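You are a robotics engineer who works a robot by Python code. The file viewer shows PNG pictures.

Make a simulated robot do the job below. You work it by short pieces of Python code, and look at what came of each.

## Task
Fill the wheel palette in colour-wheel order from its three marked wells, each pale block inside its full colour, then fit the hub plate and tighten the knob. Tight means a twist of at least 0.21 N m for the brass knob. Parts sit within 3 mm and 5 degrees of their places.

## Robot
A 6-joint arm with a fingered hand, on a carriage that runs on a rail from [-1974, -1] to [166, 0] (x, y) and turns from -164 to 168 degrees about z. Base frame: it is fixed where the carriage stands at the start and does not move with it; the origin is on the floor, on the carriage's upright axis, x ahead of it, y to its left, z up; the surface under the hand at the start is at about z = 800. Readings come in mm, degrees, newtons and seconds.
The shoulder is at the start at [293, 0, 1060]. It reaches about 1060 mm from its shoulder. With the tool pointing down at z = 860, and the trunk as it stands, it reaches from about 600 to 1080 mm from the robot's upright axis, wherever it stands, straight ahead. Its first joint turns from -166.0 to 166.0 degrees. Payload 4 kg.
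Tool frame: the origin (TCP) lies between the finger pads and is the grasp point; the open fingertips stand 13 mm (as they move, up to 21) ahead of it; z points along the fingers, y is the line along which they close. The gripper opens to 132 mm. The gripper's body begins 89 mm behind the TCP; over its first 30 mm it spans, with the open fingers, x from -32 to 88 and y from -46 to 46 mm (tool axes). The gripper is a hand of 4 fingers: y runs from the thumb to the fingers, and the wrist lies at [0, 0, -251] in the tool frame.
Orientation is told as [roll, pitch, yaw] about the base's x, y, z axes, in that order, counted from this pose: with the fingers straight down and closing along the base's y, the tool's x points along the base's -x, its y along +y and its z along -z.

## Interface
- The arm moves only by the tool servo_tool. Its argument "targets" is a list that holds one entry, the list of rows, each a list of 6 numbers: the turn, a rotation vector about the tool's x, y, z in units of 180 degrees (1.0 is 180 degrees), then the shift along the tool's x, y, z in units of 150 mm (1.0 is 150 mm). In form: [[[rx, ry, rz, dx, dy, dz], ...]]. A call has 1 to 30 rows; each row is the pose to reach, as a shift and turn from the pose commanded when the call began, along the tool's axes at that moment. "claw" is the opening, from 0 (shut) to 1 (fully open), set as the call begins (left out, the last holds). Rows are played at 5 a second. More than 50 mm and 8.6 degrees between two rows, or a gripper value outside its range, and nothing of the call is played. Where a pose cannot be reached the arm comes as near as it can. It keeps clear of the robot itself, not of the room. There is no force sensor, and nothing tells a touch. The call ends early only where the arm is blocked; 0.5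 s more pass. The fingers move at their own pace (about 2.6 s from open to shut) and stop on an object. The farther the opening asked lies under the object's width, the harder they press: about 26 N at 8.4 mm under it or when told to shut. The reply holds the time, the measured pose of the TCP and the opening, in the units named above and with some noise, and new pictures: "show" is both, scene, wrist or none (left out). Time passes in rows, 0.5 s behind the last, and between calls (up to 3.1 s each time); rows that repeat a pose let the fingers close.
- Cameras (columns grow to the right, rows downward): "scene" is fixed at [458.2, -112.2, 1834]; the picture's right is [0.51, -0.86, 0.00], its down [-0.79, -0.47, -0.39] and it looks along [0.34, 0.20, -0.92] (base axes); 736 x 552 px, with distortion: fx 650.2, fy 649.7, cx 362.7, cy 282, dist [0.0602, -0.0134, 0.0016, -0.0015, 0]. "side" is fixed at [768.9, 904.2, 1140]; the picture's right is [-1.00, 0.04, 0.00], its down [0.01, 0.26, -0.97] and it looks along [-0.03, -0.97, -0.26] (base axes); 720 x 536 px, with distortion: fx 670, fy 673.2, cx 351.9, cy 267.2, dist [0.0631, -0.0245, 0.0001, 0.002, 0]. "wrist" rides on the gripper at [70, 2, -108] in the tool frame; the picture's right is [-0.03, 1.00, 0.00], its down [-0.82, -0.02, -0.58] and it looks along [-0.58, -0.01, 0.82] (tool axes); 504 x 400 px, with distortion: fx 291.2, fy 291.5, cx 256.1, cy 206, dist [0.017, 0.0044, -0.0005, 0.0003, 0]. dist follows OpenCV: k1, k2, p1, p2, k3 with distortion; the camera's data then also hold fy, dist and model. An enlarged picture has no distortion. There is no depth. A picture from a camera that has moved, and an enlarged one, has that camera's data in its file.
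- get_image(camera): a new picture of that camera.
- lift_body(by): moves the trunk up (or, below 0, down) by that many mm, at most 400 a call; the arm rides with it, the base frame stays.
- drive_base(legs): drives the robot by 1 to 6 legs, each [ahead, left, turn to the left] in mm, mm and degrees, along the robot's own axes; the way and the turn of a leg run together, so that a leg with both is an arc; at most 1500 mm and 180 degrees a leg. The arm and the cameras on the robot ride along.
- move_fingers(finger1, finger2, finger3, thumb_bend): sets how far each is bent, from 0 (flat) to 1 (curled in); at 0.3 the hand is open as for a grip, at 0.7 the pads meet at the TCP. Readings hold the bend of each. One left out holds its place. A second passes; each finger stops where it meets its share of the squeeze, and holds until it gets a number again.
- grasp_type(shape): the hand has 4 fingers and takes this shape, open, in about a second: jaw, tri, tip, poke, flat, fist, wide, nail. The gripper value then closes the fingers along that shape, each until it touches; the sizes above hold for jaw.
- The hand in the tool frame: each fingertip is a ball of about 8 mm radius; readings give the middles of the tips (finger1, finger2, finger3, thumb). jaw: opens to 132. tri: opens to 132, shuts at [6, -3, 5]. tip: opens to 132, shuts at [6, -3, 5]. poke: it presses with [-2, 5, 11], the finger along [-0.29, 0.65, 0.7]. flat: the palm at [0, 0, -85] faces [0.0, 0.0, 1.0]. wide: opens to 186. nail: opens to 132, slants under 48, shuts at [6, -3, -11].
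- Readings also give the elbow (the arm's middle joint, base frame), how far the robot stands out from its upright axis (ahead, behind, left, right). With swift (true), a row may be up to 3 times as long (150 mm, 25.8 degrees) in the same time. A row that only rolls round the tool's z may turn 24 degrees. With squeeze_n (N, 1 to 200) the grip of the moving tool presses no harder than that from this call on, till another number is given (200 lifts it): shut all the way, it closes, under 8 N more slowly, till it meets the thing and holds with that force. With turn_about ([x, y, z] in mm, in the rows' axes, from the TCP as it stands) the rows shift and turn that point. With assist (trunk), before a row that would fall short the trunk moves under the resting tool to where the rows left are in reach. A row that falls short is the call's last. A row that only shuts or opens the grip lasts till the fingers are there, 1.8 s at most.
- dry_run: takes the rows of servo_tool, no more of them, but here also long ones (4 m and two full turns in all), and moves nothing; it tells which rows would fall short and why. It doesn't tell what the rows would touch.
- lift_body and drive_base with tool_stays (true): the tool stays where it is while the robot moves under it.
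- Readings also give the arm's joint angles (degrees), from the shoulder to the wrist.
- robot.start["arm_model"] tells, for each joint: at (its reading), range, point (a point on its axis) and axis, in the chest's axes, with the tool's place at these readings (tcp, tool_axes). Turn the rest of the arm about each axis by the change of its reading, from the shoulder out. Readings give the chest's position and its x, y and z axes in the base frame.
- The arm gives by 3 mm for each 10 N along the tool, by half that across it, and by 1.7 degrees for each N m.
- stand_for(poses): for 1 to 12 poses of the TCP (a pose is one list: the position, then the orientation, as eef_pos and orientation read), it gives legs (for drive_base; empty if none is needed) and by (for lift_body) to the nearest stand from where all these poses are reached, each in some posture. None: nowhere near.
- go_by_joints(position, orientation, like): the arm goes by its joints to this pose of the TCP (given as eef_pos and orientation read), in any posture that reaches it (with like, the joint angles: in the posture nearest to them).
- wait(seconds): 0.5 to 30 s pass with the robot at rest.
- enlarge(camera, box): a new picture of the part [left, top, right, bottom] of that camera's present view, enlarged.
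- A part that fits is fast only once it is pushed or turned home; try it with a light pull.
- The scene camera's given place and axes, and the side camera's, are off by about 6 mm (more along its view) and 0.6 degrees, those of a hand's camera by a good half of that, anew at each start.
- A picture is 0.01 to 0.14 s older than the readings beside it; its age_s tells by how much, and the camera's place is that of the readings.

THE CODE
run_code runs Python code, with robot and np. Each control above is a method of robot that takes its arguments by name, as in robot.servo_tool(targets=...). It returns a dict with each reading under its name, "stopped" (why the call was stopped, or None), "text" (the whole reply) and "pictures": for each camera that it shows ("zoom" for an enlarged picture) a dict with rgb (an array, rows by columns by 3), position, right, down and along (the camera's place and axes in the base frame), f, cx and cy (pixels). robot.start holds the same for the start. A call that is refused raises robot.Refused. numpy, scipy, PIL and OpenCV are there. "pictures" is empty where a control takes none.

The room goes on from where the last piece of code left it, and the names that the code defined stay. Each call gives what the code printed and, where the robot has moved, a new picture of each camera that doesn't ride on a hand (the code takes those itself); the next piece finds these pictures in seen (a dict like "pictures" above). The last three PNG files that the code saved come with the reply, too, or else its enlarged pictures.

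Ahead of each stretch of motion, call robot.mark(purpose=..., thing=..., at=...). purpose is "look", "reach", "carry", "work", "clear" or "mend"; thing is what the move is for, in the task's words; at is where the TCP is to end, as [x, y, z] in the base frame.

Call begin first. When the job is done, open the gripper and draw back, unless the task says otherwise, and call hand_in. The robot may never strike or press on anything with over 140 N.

Request:
begin()

```text
The code runs in /workdir/runs/start0.
clock: 0.0
eef_pos: [660.1, -350.8, 1100.0]
orientation: [0.0, 0.0, 0.1]
width: 131.9
shape: jaw
bend: [0.3, 0.3, 0.3, 0.3]
fingertips: [[17.7, 74.5, 5.5], [-17.5, 74.4, 4.7], [-17.6, -74.6, 4.4], [18.1, -74.0, 5.1]]
joint angles: [43.6, 14.7, 0.0, 98.0, 0.0, 67.3, -133.6]
elbow: [398.6, -99.6, 1462.9]
trunk travel left (down, up): [-375.0, 253.0]
robot x, y, heading: [-3.8, 0.7, -0.1]
stands out: [720.0, 2204.0, 247.0, 434.0]
chest position: [292.9, 1.5, 1060.4]
chest axes: [[1.0, 0.0, 0.0], [0.0, 1.0, 0.0], [0.0, 0.0, 1.0]]
at 0 s; pictures: scene, side
```

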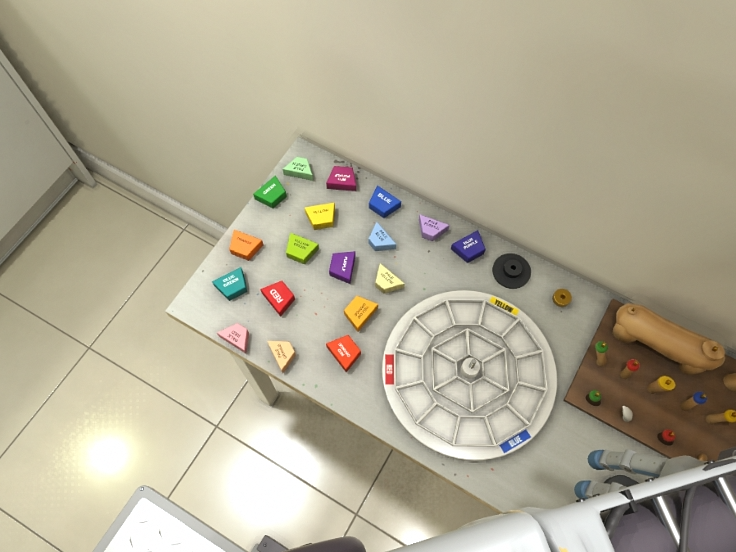

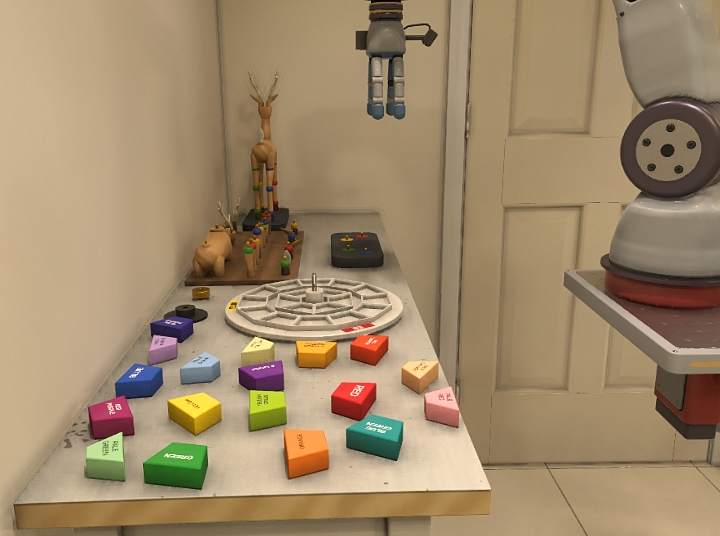

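```python
import numpy as np, cv2, json
from PIL import Image
print(robot.start.keys())
for k,v in robot.start.items():
    if k not in ('pictures',):
        print(k, v)
for k,v in robot.start['pictures'].items():
    print(k, {a:b for a,b in v.items() if a!='rgb'})
r=robot.enlarge(camera='scene', box=[370,275,570,475])
print({a:b for a,b in r['pictures']['zoom'].items() if a!='rgb'}, r['pictures']['zoom']['rgb'].shape)
r=robot.enlarge(camera='scene', box=[200,140,420,390])
r=robot.enlarge(camera='side', box=[150,240,420,350])
```

```text
dict_keys(['stopped', 'text', 'clock', 'eef_pos', 'orientation', 'width', 'shape', 'bend', 'fingertips', 'joint angles', 'elbow', 'trunk travel left (down, up)', 'robot x, y, heading', 'stands out', 'chest position', 'chest axes', 'pictures', 'arm_model'])
stopped None
text clock: 0.0
eef_pos: [660.1, -350.8, 1100.0]
orientation: [0.0, 0.0, 0.1]
width: 131.9
shape: jaw
bend: [0.3, 0.3, 0.3, 0.3]
fingertips: [[17.7, 74.5, 5.5], [-17.5, 74.4, 4.7], [-17.6, -74.6, 4.4], [18.1, -74.0, 5.1]]
joint angles: [43.6, 14.7, 0.0, 98.0, 0.0, 67.3, -133.6]
elbow: [398.6, -99.6, 1462.9]
trunk travel left (down, up): [-375.0, 253.0]
robot x, y, heading: [-3.8, 0.7, -0.1]
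stands out: [720.0, 2204.0, 247.0, 434.0]
chest position: [292.9, 1.5, 1060.4]
chest axes: [[1.0, 0.0, 0.0], [0.0, 1.0, 0.0], [0.0, 0.0, 1.0]]
clock 0.0
eef_pos [660.1, -350.8, 1100.0]
orientation [0.0, 0.0, 0.1]
width 131.9
shape jaw
bend [0.3, 0.3, 0.3, 0.3]
fingertips [[17.7, 74.5, 5.5], [-17.5, 74.4, 4.7], [-17.6, -74.6, 4.4], [18.1, -74.0, 5.1]]
joint angles [43.6, 14.7, 0.0, 98.0, 0.0, 67.3, -133.6]
elbow [398.6, -99.6, 1462.9]
trunk travel left (down, up) [-375.0, 253.0]
robot x, y, heading [-3.8, 0.7, -0.1]
stands out [720.0, 2204.0, 247.0, 434.0]
chest position [292.9, 1.5, 1060.4]
chest axes [[1.0, 0.0, 0.0], [0.0, 1.0, 0.0], [0.0, 0.0, 1.0]]
arm_model {'at': [43.62, 14.71, 0.0, 97.97, -0.01, 67.32, -133.61], 'range': [[-164.0, 164.0], [-84.0, 118.0], [0.0, 0.0], [2.0, 147.0], [-164.0, 164.0], [-115.0, 115.0], [-172.0, 172.0]], 'point': [[0.0, 0.0, -162.5], [0.0, 0.0, 0.0], [23.4, -22.3, 123.0], [106.0, -101.0, 399.9], [197.6, -188.2, 390.5], [368.3, -351.0, 291.9], [368.3, -351.0, 221.9]], 'axis': [[0.0, 0.0, -1.0], [0.6898, 0.724, 0.0], [0.0, 0.0, 0.0], [0.6898, 0.724, 0.0], [0.668, -0.6365, -0.3856], [0.6898, 0.724, -0.0001], [-0.0001, 0.0, -1.0]], 'slides': [False, False, False, False, False, False, False], 'tcp': [368.3, -351.0, 40.5], 'tool_axes': [[-1.0, 0.0, 0.0001], [0.0, 1.0, 0.0], [-0.0001, 0.0, -1.0]]}
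scene {'position': array([ 458.2, -112.2, 1834. ]), 'right': array([ 0.507 , -0.8619,  0.    ]), 'down': array([-0.7936, -0.4668, -0.3902]), 'along': array([ 0.3364,  0.1979, -0.9207]), 'f': 650.2, 'cx': 362.7, 'cy': 282.0, 'fy': 649.7, 'dist': array([ 0.0602, -0.0134,  0.0016, -0.0015,  0.    ]), 'model': 'radial', 'age_s': 0.086}
wrist {'position': array([ 592.2, -349.4, 1207.7]), 'right': array([2.550e-02, 9.997e-01, 6.000e-04]), 'down': array([ 0.816 , -0.0211,  0.5776]), 'along': array([ 0.5774, -0.0142, -0.8163]), 'f': 291.2, 'cx': 256.1, 'cy': 206.0, 'fy': 291.5, 'dist': array([ 0.017 ,  0.0044, -0.0005,  0.0003,  0.    ]), 'model': 'radial', 'age_s': 0.049}
side {'position': array([ 768.9,  904.2, 1140. ]), 'right': array([-0.9994,  0.036 ,  0.    ]), 'down': array([ 0.0093,  0.2594, -0.9657]), 'along': array([-0.0348, -0.9651, -0.2596]), 'f': 670.0, 'cx': 351.9, 'cy': 267.2, 'fy': 673.2, 'dist': array([ 0.0631, -0.0245,  0.0001,  0.002 ,  0.    ]), 'model': 'radial', 'age_s': 0.09}
{'position': array([ 458.2, -112.2, 1834. ]), 'right': array([ 0.507 , -0.8619,  0.    ]), 'down': array([-0.7936, -0.4668, -0.3902]), 'along': array([ 0.3364,  0.1979, -0.9207]), 'f': 1798.1, 'cx': 72.5, 'cy': 19.6, 'age_s': 0.086} (550, 736, 3)
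at 0 s; pictures: 002_zoom.png, 003_zoom.png, 004_zoom.png
```

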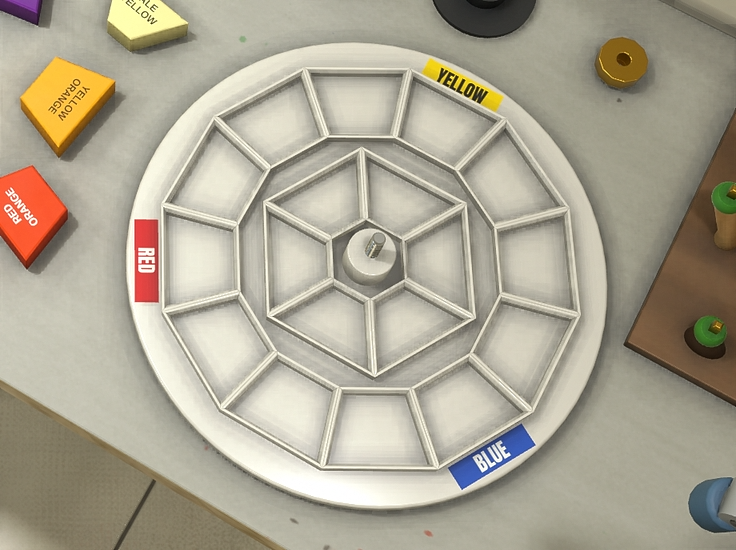

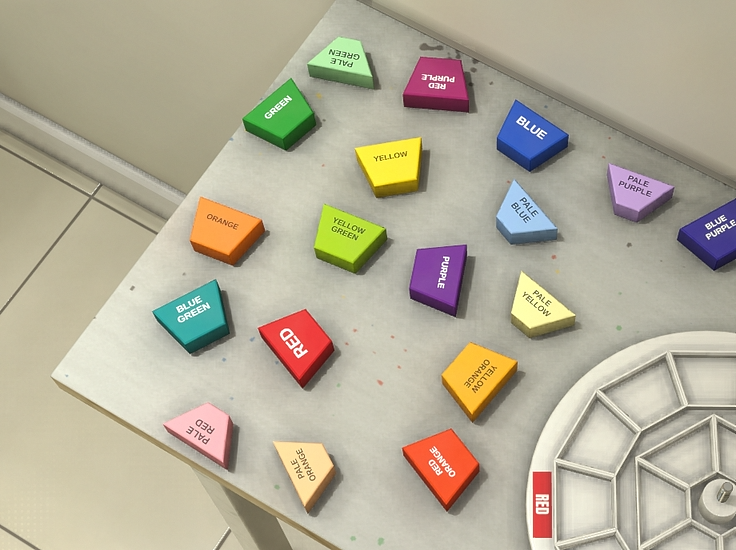

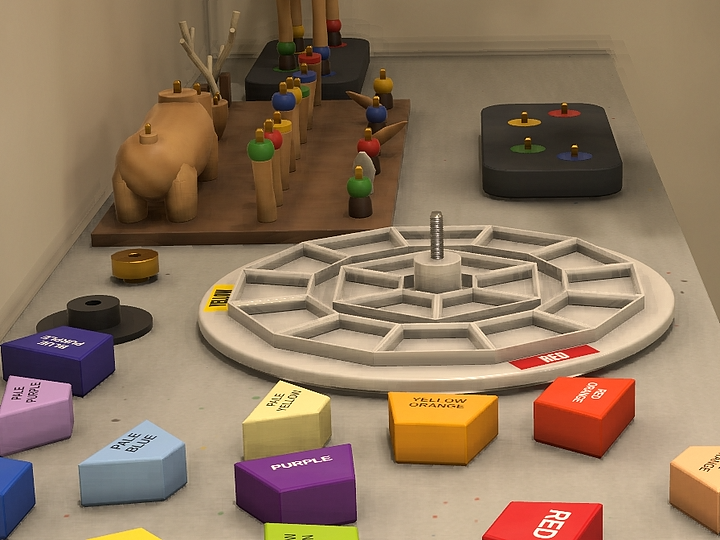

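```python
import os
def save(name, rgb): Image.fromarray(np.asarray(rgb).astype(np.uint8)).save(name)
Z={}
def zoom(cam, box, key=None):
    r=robot.enlarge(camera=cam, box=box)
    p=r['pictures']['zoom']
    if key: Z[key]=p
    return p
p=zoom('scene',[480,235,600,325],'hubknob'); save('a.png',p['rgb'])
p=zoom('side',[140,255,260,345],'hubknob_side'); save('b.png',p['rgb'])
w=robot.get_image(camera='wrist'); print(w.keys()); save('c.png',w['pictures']['wrist']['rgb'])
```

```text
dict_keys(['stopped', 'text', 'taken', 'pictures'])
at 0 s; pictures: a.png, b.png, c.png
```

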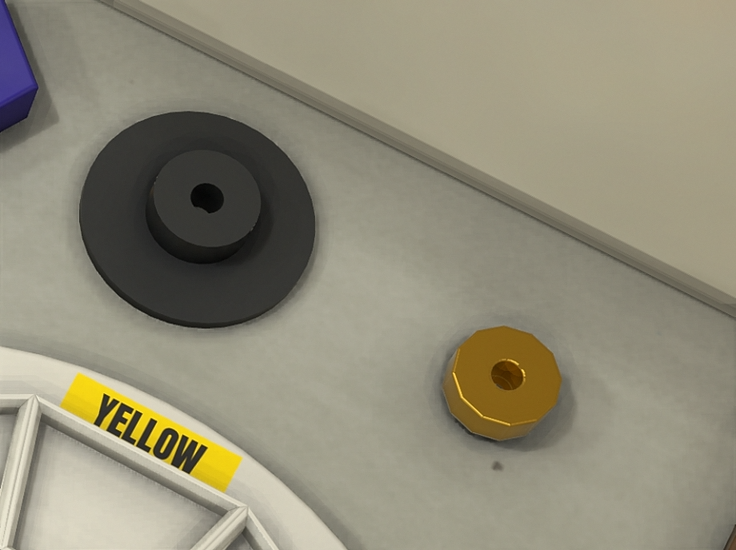

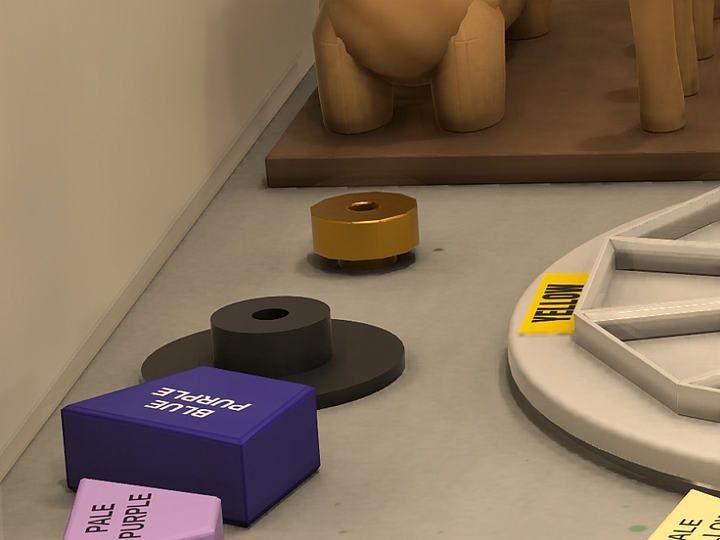

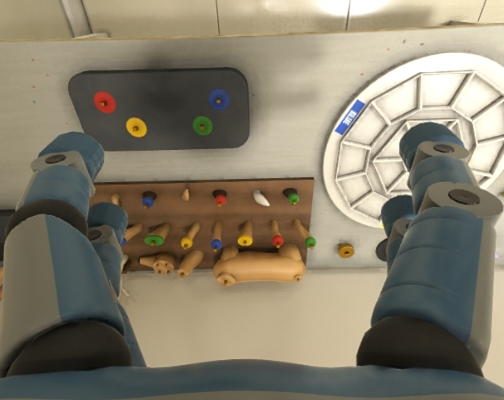

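```python
def mosaic(cam, x0,x1,y0,y1, tw, th, scale):
    tiles=[]
    for y in range(y0,y1,th-10):
        for x in range(x0,x1,tw-10):
            W,H=(736,552) if cam=='scene' else (720,536)
            xx=min(x,W-tw); yy=min(y,H-th)
            tiles.append(zoom(cam,[xx,yy,xx+tw,yy+th]))
    base=robot.start['pictures'][cam]
    F=base['f']*scale
    # virtual pinhole cam
    cx=(base['cx']-x0)*scale; cy=(base['cy']-y0)*scale
    Wm=int((x1-x0)*scale); Hm=int((y1-y0)*scale)
    acc=np.zeros((Hm,Wm,3),np.float32); wt=np.zeros((Hm,Wm),np.float32)
    for t in tiles:
        s=F/t['f']
        M=np.array([[s,0,cx-s*t['cx']],[0,s,cy-s*t['cy']]])
        h,w=t['rgb'].shape[:2]
        yy,xx=np.mgrid[0:h,0:w]
        m=np.minimum(np.minimum(xx,w-1-xx),np.minimum(yy,h-1-yy)).astype(np.float32)
        m=np.clip(m-1,0,30)/30
        a=cv2.warpAffine(t['rgb'].astype(np.float32),M,(Wm,Hm),flags=cv2.INTER_LINEAR)
        mm=cv2.warpAffine(m,M,(Wm,Hm),flags=cv2.INTER_LINEAR)
        acc+=a*mm[...,None]; wt+=mm
    img=(acc/np.maximum(wt,1e-6)[...,None]).clip(0,255).astype(np.uint8)
    return dict(rgb=img,f=F,cx=cx,cy=cy,position=base['position'],right=base['right'],down=base['down'],along=base['along'])
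MS=mosaic('scene',155,680,120,520,140,105,5)
MD=mosaic('side',0,500,230,535,140,104,5)
save('MS.png',MS['rgb']); save('MD.png',MD['rgb'])
print(MS['rgb'].shape, MD['rgb'].shape)
```

```text
(2000, 2625, 3) (1525, 2500, 3)
at 0 s; pictures: none, as the robot has not moved
```

View /workdir/runs/start0/MS.png

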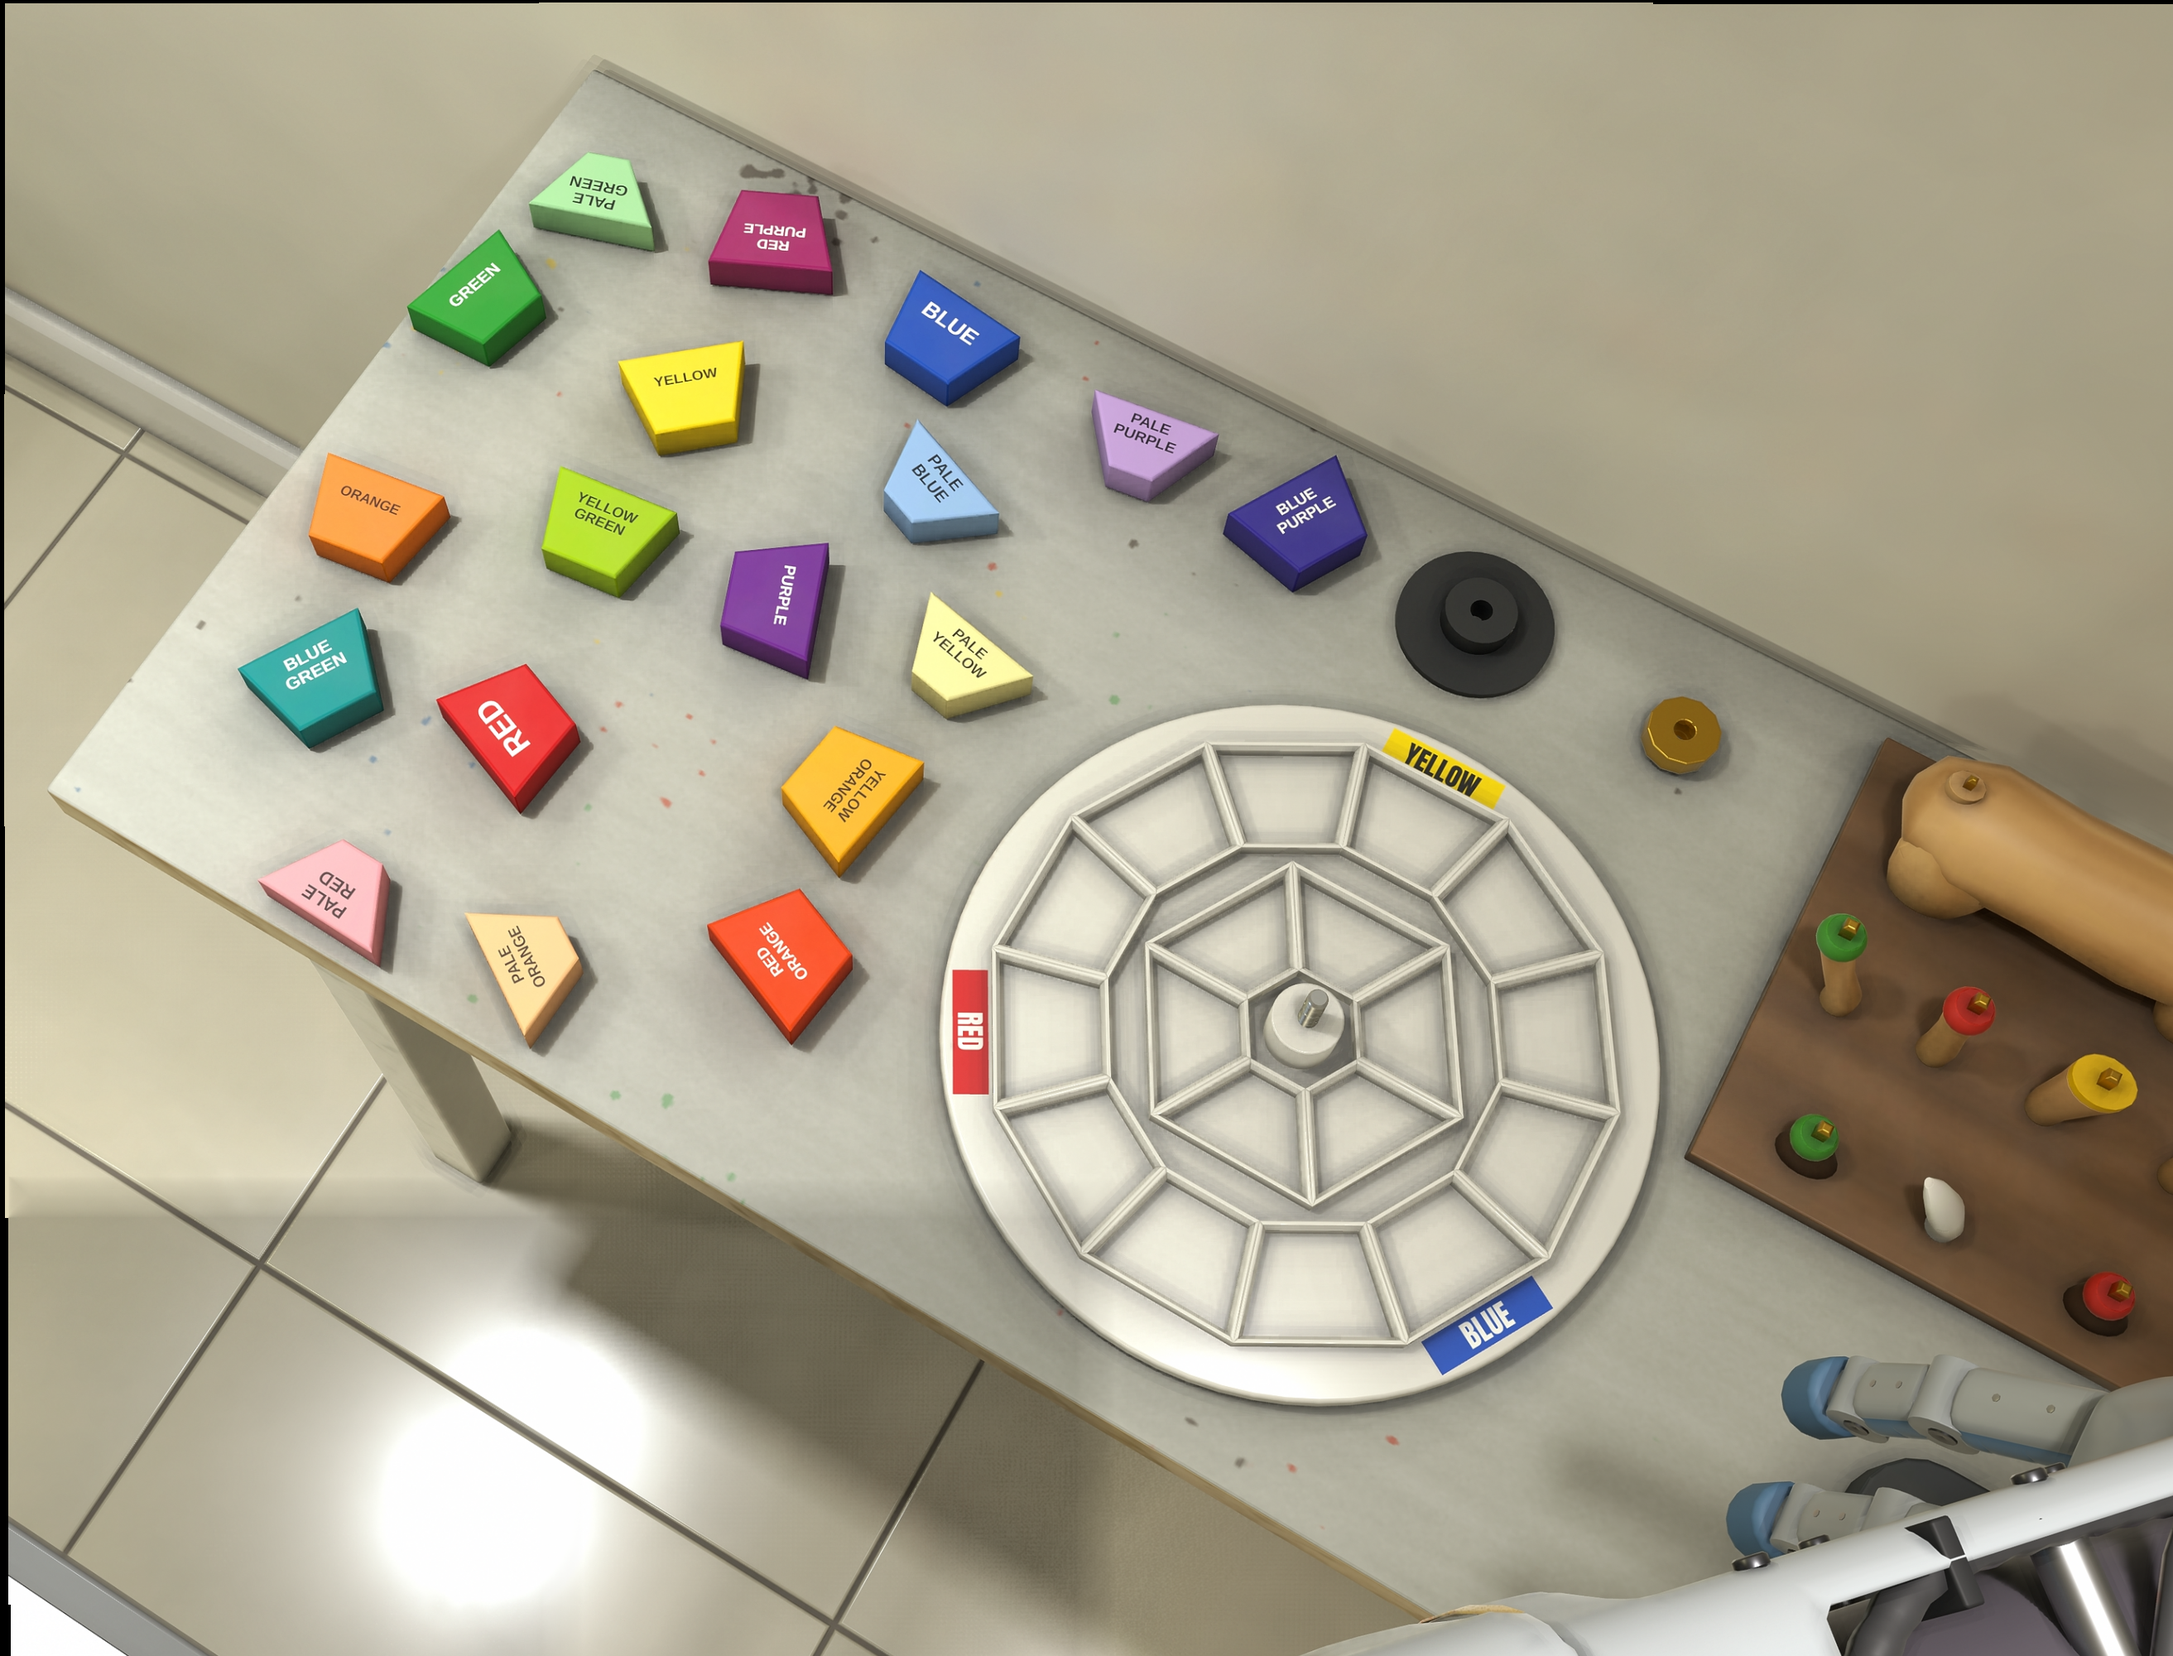

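View /workdir/runs/start0/MD.png

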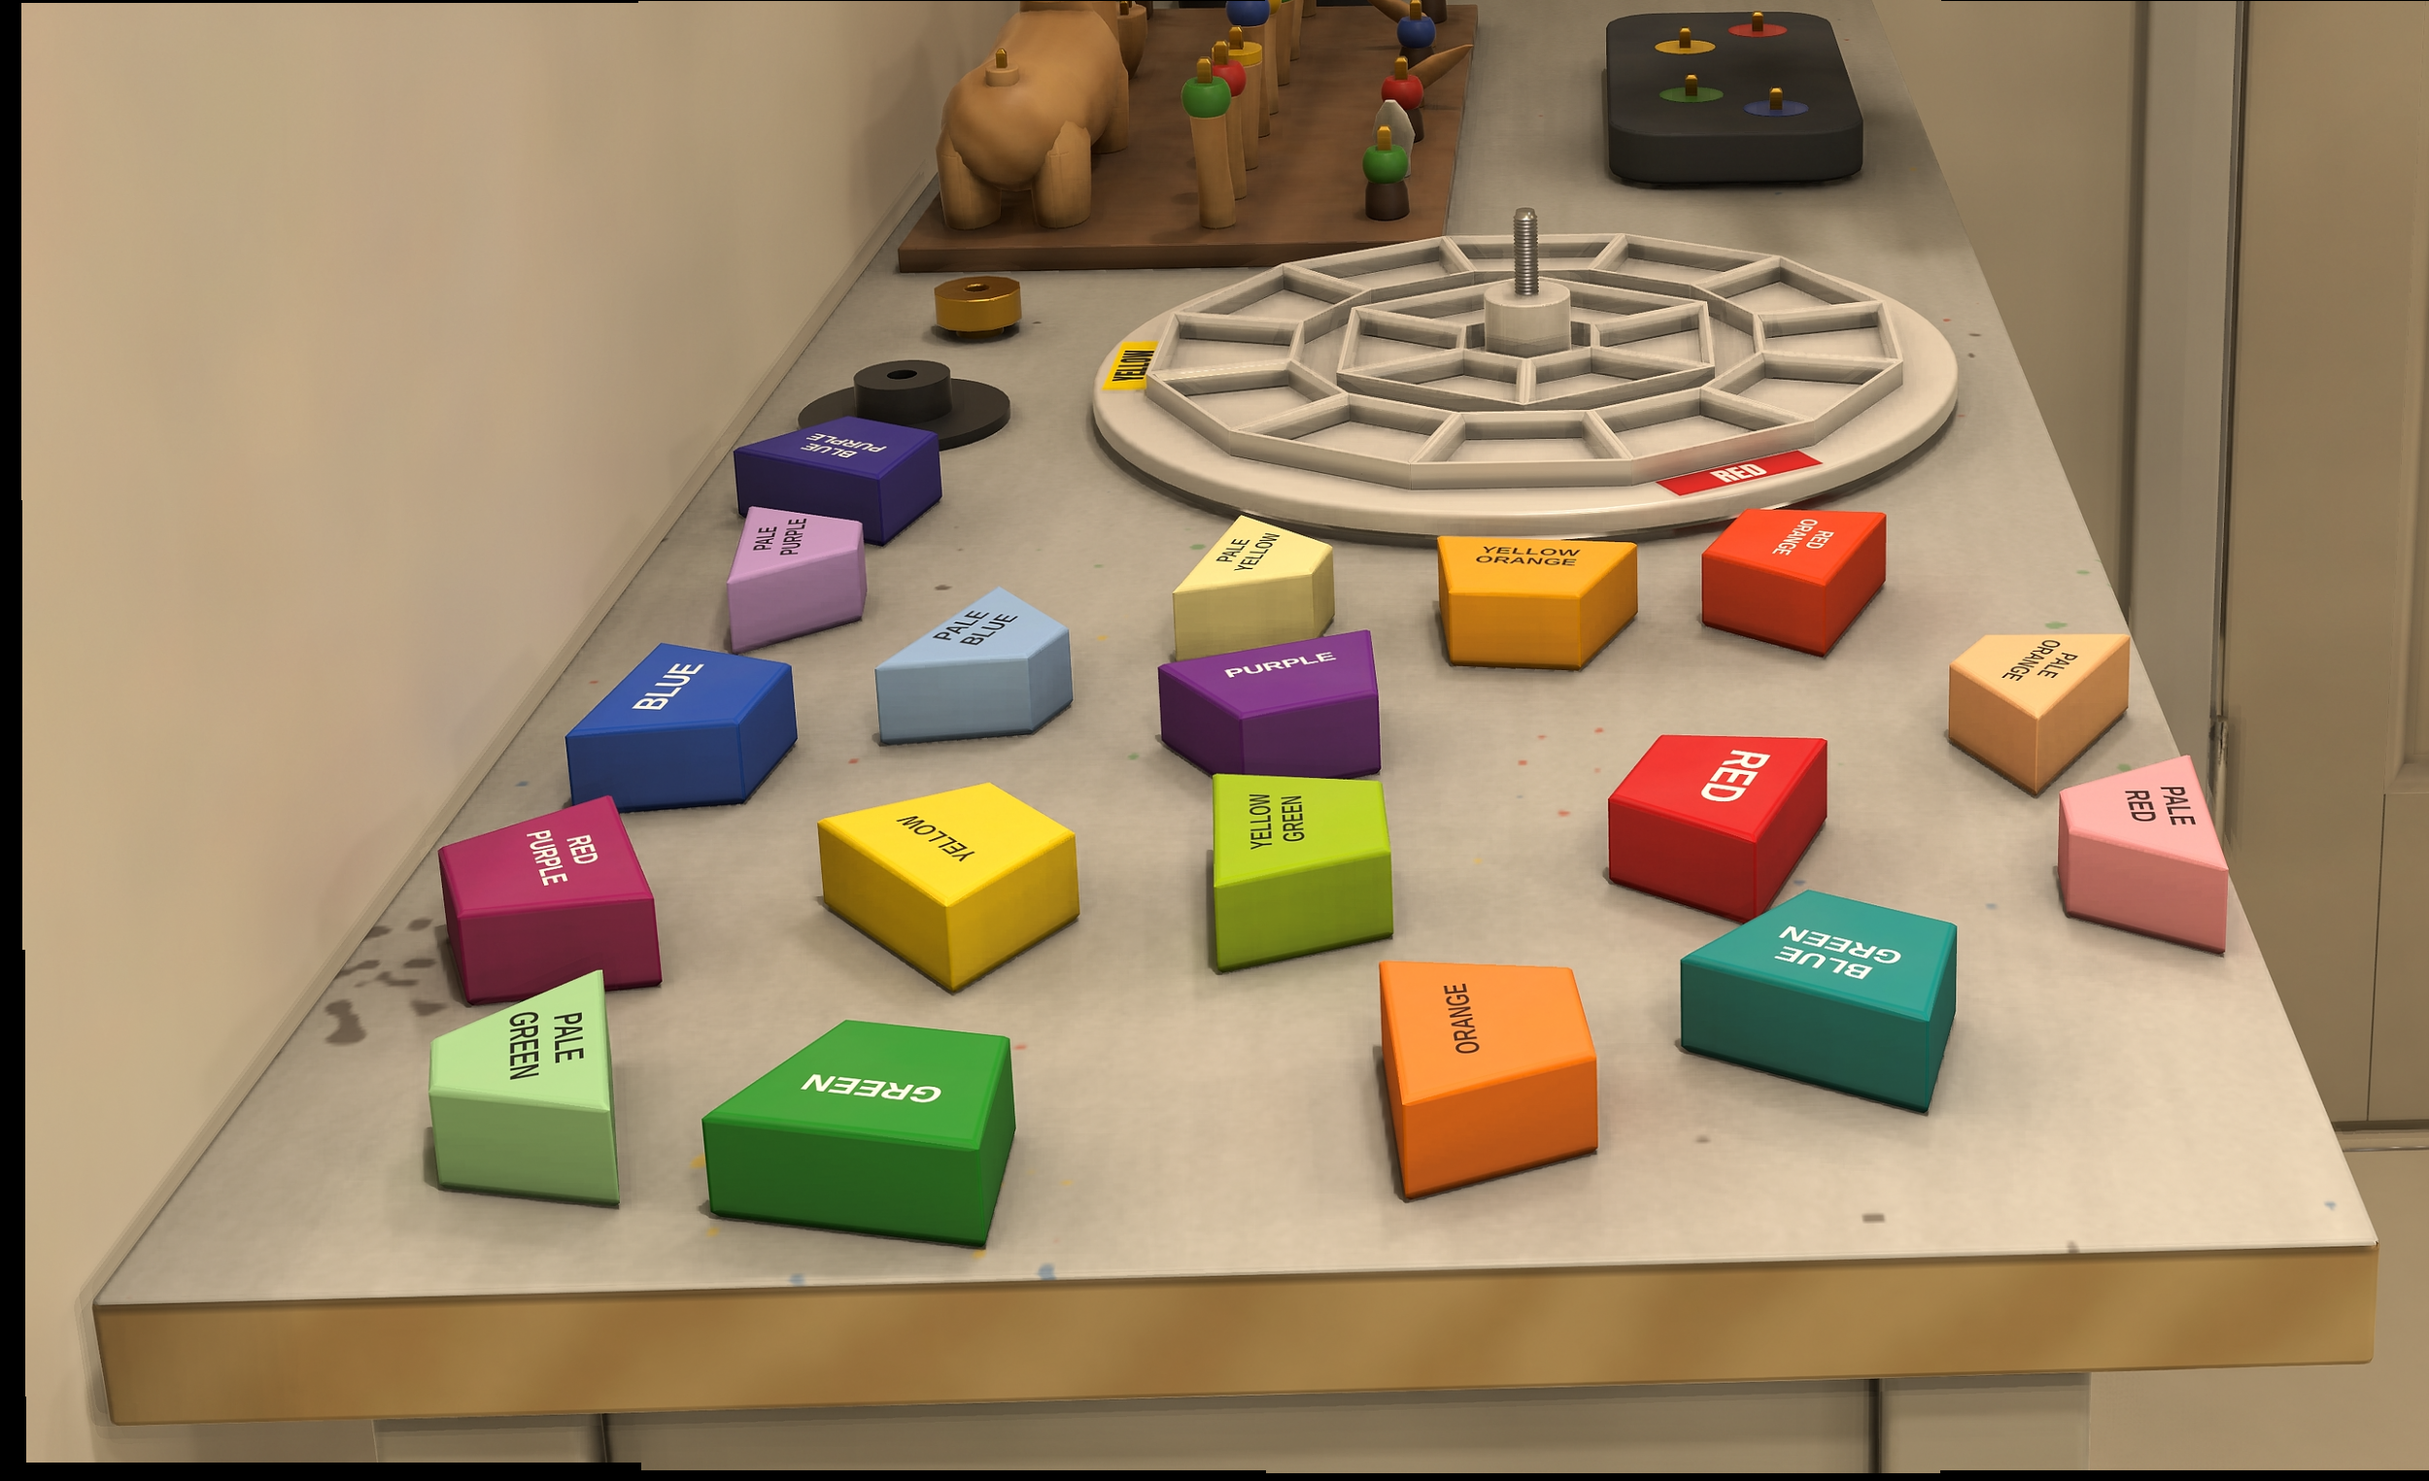

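```python
from scipy.optimize import least_squares
from scipy.spatial.transform import Rotation as Rot
SC={'pale green':[(660,232),(537,207),(598,155),(638,162)],
'red purple':[(844,275),(719,264),(753,193),(830,199)],
'green':[(414,313),(506,233),(550,299),(492,349)],
'yellow':[(628,367),(755,346),(745,427),(666,440)],
'blue':[(934,274),(1035,342),(961,388),(898,346)],
'pale purple':[(1111,396),(1236,440),(1167,487),(1124,473)],
'blue purple':[(1245,521),(1356,462),(1386,542),(1315,580)],
'pale blue':[(931,425),(1013,522),(924,530),(897,497)],
'orange':[(333,459),(452,503),(387,571),(313,543)],
'yellow green':[(569,473),(687,521),(624,587),(550,556)],
'purple':[(841,551),(819,670),(731,634),(745,560)],
'pale yellow':[(945,600),(1048,686),(959,711),(925,681)],
'blue green':[(241,679),(363,617),(382,703),(306,741)],
'red':[(523,810),(443,710),(534,674),(585,736)],
'yellow orange':[(937,774),(850,875),(793,801),(847,737)],
'pale red':[(377,968),(261,894),(348,852),(388,877)],
'pale orange':[(535,1050),(472,926),(566,930),(588,973)],
'red orange':[(802,1046),(718,938),(811,902),(864,970)]}
SD={'pale green':[(610,984),(618,1128),(435,1106),(437,1054)],
'green':[(994,1166),(712,1135),(858,1035),(1024,1051)],
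'orange':[(1424,1121),(1399,976),(1594,982),(1620,1073)],
'blue green':[(1958,1036),(1705,973),(1835,903),(1985,937)],
'red':[(1853,749),(1782,850),(1632,811),(1686,745)],
'pale red':[(2221,766),(2260,882),(2099,843),(2089,801)],
'pale orange':[(2160,643),(2067,729),(1977,676),(2013,645)],
'red orange':[(1913,520),(1853,594),(1727,564),(1773,516)],
'yellow orange':[(1458,544),(1661,550),(1603,604),(1470,601)],
'pale yellow':[(1189,601),(1259,523),(1351,553),(1331,582)],
'purple':[(1175,676),(1390,639),(1398,704),(1260,728)],
'yellow green':[(1231,899),(1231,785),(1403,792),(1411,866)],
'yellow':[(962,919),(829,833),(1004,794),(1090,846)],
'red purple':[(620,807),(662,910),(466,929),(444,861)],
'blue':[(573,747),(671,652),(803,673),(749,734)],
'pale blue':[(888,679),(1014,596),(1084,640),(1043,668)],
'pale purple':[(737,592),(761,514),(874,530),(876,562)],
'blue purple':[(892,485),(744,458),(862,422),(952,438)]}
SC={k:np.array(v,float)/0.84 for k,v in SC.items()}
SD={k:np.array(v,float)/0.9856 for k,v in SD.items()}
names=list(SC)
def camR(c):
    R=np.array([c['right'],c['down'],c['along']],float)
    u,s,vt=np.linalg.svd(R); return u@vt
def adj(c,d):
    c2=dict(c); R=camR(c)@Rot.from_rotvec(np.radians(d[3:6])).as_matrix().T
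    c2['right'],c2['down'],c2['along']=R; c2['position']=np.array(c['position'])+d[:3]; return c2
def proj(c,P):
    P=np.asarray(P,float); q=(P-c['position'])@np.array([c['right'],c['down'],c['along']]).T
    x=q[...,0]/q[...,2]; y=q[...,1]/q[...,2]
    if c.get('dist') is not None:
        k1,k2,p1,p2,k3=c['dist']; r2=x*x+y*y; g=1+k1*r2+k2*r2*r2+k3*r2**3
        x,y=x*g+2*p1*x*y+p2*(r2+2*x*x), y*g+p1*(r2+2*y*y)+2*p2*x*y
    return np.stack([c['cx']+c['f']*x, c['cy']+c.get('fy',c['f'])*y],-1)
def ray(c,uv):
    uv=np.asarray(uv,float)
    x=(uv[...,0]-c['cx'])/c['f']; y=(uv[...,1]-c['cy'])/c.get('fy',c['f'])
    if c.get('dist') is not None:
        k1,k2,p1,p2,k3=c['dist']; x0,y0=x.copy(),y.copy()
        for _ in range(10):
            r2=x*x+y*y; g=1+k1*r2+k2*r2*r2+k3*r2**3
            x,y=(x0-2*p1*x*y-p2*(r2+2*x*x))/g,(y0-p1*(r2+2*y*y)-2*p2*x*y)/g
    return np.stack([x,y,np.ones_like(x)],-1)@np.array([c['right'],c['down'],c['along']])
def onz(c,uv,z):
    d=ray(c,uv); t=(z-c['position'][2])/d[...,2]; return c['position']+d*t[...,None]
def tri(cs,uvs):
    A=np.zeros((3,3)); b=np.zeros(3)
    for c,uv in zip(cs,uvs):
        d=ray(c,np.array(uv,float)); d/=np.linalg.norm(d); M=np.eye(3)-np.outer(d,d); A+=M; b+=M@c['position']
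    return np.linalg.solve(A,b)
np.set_printoptions(precision=2,suppress=True,linewidth=160)
def outline(W,N,D):  # local: u = outward(wide side), v = left of u
    return np.array([[D/2,W/2],[D/2,-W/2],[-D/2,-N/2],[-D/2,N/2]])
def place2(pts,x,y,th):
    c,s=np.cos(np.radians(th)),np.sin(np.radians(th)); return pts@np.array([[c,s],[-s,c]])+[x,y]
def with_z(p,z): return np.c_[p,np.full(len(p),z)]
init=[]
for n in names:
    P=onz(MS,SC[n],822)[:,:2]; u=(P[0]+P[1]-P[2]-P[3])/2
    init+= [*P.mean(0), np.degrees(np.arctan2(u[1],u[0]))]
def res(x):
    cs=adj(MS,x[0:6]); cd=adj(MD,x[6:12]); zt=x[12]; r=[]
    for i,n in enumerate(names):
        sh=x[16:19] if n.startswith('pale') else x[13:16]
        P=with_z(place2(outline(*sh),*x[19+3*i:22+3*i]),zt)
        r+=[(proj(cs,P)-SC[n]).ravel()/1.5,(proj(cd,P)-SD[n]).ravel()/1.5]
    r+=[x[0:3]/5,x[3:6]/0.45,x[6:9]/5,x[9:12]/0.45]
    return np.concatenate(r)
x0=np.r_[np.zeros(12),822,55,35,38,55,19,32,init]
s=least_squares(res,x0); X=s.x
print(np.sqrt(np.mean(s.fun**2))*1.5); print(X[:6],X[6:12],X[12],X[13:16],X[16:19])
for i,n in enumerate(names): print(n,X[19+3*i:22+3*i])
cs=adj(MS,X[0:6]); cd=adj(MD,X[6:12])
print('post top',tri([cs,cd],[np.array([1337,1014])/0.84,np.array([1547,213])/0.9856]))
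print('ped top',tri([cs,cd],[np.array([1325,1034])/0.84,np.array([1549,296])/0.9856]))
print('hub top',tri([cs,cd],[np.array([1503,619])/0.84,np.array([915,380])/0.9856]))
print('knob top',tri([cs,cd],[np.array([1710,740])/0.84,np.array([991,292])/0.9856]))
print('spot',tri([cs,cd],[np.array([1150,551])/0.84,np.array([956,596])/0.9856]))
print('spot',tri([cs,cd],[np.array([204,634])/0.84,np.array([1900,1236])/0.9856]))
print('spot',tri([cs,cd],[np.array([1702,802])/0.84,np.array([1052,327])/0.9856]))
print('corner',tri([cs,cd],[np.array([49,802])/0.84,np.array([2411,1261])/0.9856]))
print('corner',tri([cs,cd],[np.array([605,71])/0.84,np.array([95,1324])/0.9856]))
print('wall top',tri([cs,cd],[np.array([1008,961])/0.84,np.array([1657,467])/0.9856]))
print('wall top',tri([cs,cd],[np.array([1089,829])/0.84,np.array([1431,471])/0.9856]))
print('label',tri([cs,cd],[np.array([967,984])/0.84,np.array([1704,503])/0.9856]))
```

```text
1.0382901063588004
[ 0.08 -1.09 -1.57  0.39 -0.25  0.04] [-0.08  1.09  1.58  0.09 -0.33 -0.1 ] 815.6853287913598 [55.05 34.48 38.02] [56.65 19.52 32.12]
pale green [ 979.75  332.96 -162.86]
red purple [ 999.76  253.4  -155.19]
green [906.66 346.71  76.8 ]
yellow [911.77 243.98  41.48]
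blue [991.48 163.04  -8.  ]
pale purple [987.68  62.98   7.89]
blue purple [990.72 -13.93  60.57]
pale blue [923.28 131.82 -22.78]
orange [792.59 330.41   8.16]
yellow green [836.58 241.66   6.12]
purple [846.4  161.79 -68.36]
pale yellow [859.46  81.68 -12.58]
blue green [720.61 304.24  60.73]
red [744.01 223.29 159.36]
yellow orange [788.91  92.81 -98.1 ]
pale red [650.42 244.93 178.02]
pale orange [664.56 162.38 148.44]
red orange [717.38  77.01 157.84]
post top [ 791.54 -112.31  856.94]
ped top [ 791.53 -111.89  829.37]
hub top [992.25 -95.5  810.21]
knob top [ 985.49 -190.5   810.21]
spot [953.7   46.86 794.41]
spot [719.94 369.17 794.57]
spot [ 967.05 -199.84  794.28]
corner [627.29 379.77 793.44]
corner [1044.01  378.78  792.77]
wall top [759.54   7.61 814.22]
wall top [824.1    6.72 813.78]
label [745.95  17.69 806.59]
at 0 s; pictures: none, as the robot has not moved
```

```python
p=zoom('side',[260,262,370,344],'post_side'); save('a.png',p['rgb'])
p=zoom('scene',[415,325,530,411],'post_scene'); save('b.png',p['rgb'])
p=zoom('side',[300,0,470,126],'hand_side'); save('c.png',p['rgb'])
```

```text
at 0 s; pictures: a.png, b.png, c.png
```

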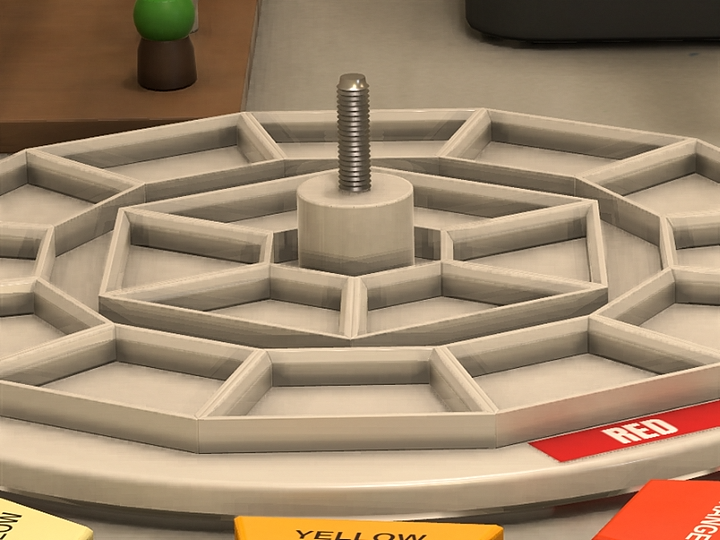

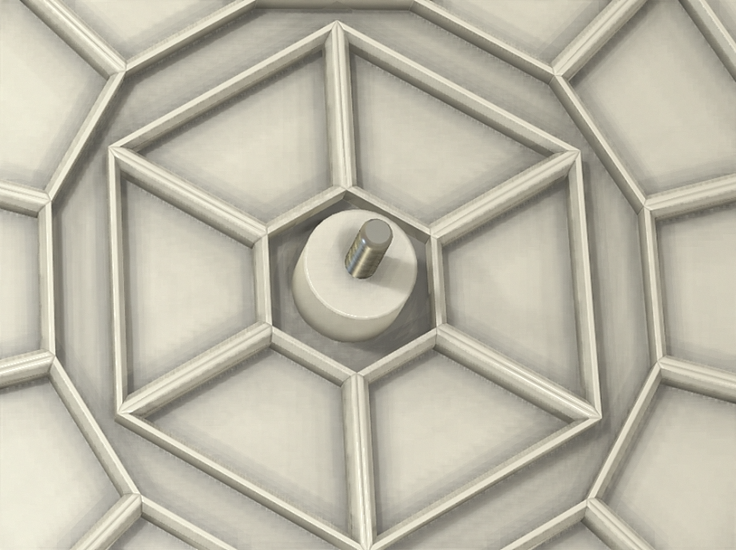

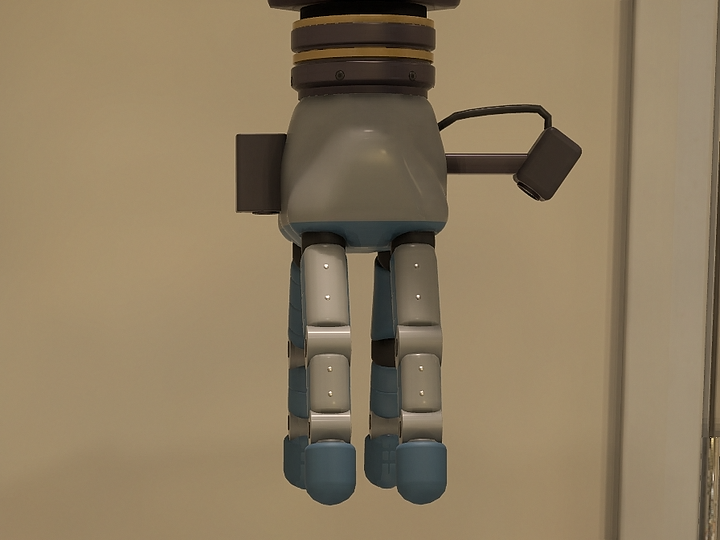

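```python
def rectify(c,center,z,half,ppm,th=0,img=None):
    # picture up = direction th (deg from base x), picture left = th+90
    n=int(2*half*ppm); g=(np.arange(n)-(n-1)/2)/ppm
    V,U=np.meshgrid(-g,-g)   # U up, V left
    ct,st=np.cos(np.radians(th)),np.sin(np.radians(th))
    P=np.stack([center[0]+U*ct-V*st, center[1]+U*st+V*ct, np.full_like(U,z)],-1)
    uv=proj(c,P).astype(np.float32)
    return cv2.remap(np.ascontiguousarray(c['rgb'] if img is None else img),uv[...,0],uv[...,1],cv2.INTER_CUBIC)
oc=np.array([(1226,753),(1385,755),(1529,832),(1627,966),(1644,1130),(1573,1276),(1429,1363),(1251,1364),(1097,1272),(1009,1124),(1008,961),(1089,829)])/0.84
P=onz(cs,oc,814)[:,:2]; C=P.mean(0); print(C, np.linalg.norm(P-C,axis=1), np.degrees(np.arctan2(*(P-C).T[::-1])))
ic=np.array([(1311,874),(1470,960),(1486,1135),(1332,1226),(1166,1132),(1162,958)])/0.84
P=onz(cs,ic,814)[:,:2]; print(P.mean(0), np.linalg.norm(P-C,axis=1), np.degrees(np.arctan2(*(P-C).T[::-1])))
im=rectify(cs,C,814,135,7,th=0)
save('a.png',im)
S0=robot.start['pictures']['scene']
s0=adj(S0,X[:6])
print('skirt',onz(s0,np.array([[100,176.],[210,236]]),0), onz(s0,np.array([[100,158.],[210,219]]),80))
p=zoom('scene',[60,120,260,270],'skirt'); save('b.png',p['rgb'])
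p=zoom('side',[150,120,330,255],'backwall'); save('c.png',p['rgb'])
```

```text
[ 791.84 -112.65] [124.46 124.22 123.43 124.55 124.45 124.37 124.22 125.14 124.42 124.53 124.38 123.6 ] [  44.7    15.    -14.84  -44.92  -75.08 -104.85 -134.83 -165.15  164.79  134.86  104.81   74.94]
[ 791.52 -112.51] [69.26 68.74 69.52 69.81 70.03 69.2 ] [  30.24  -30.    -90.01 -150.08  149.58   90.32]
skirt [[1029.23 1227.1     0.  ]
 [1030.2   790.86    0.  ]] [[1056.59 1211.22   80.  ]
 [1052.84  785.62   80.  ]]
at 0 s; pictures: a.png, b.png, c.png
```

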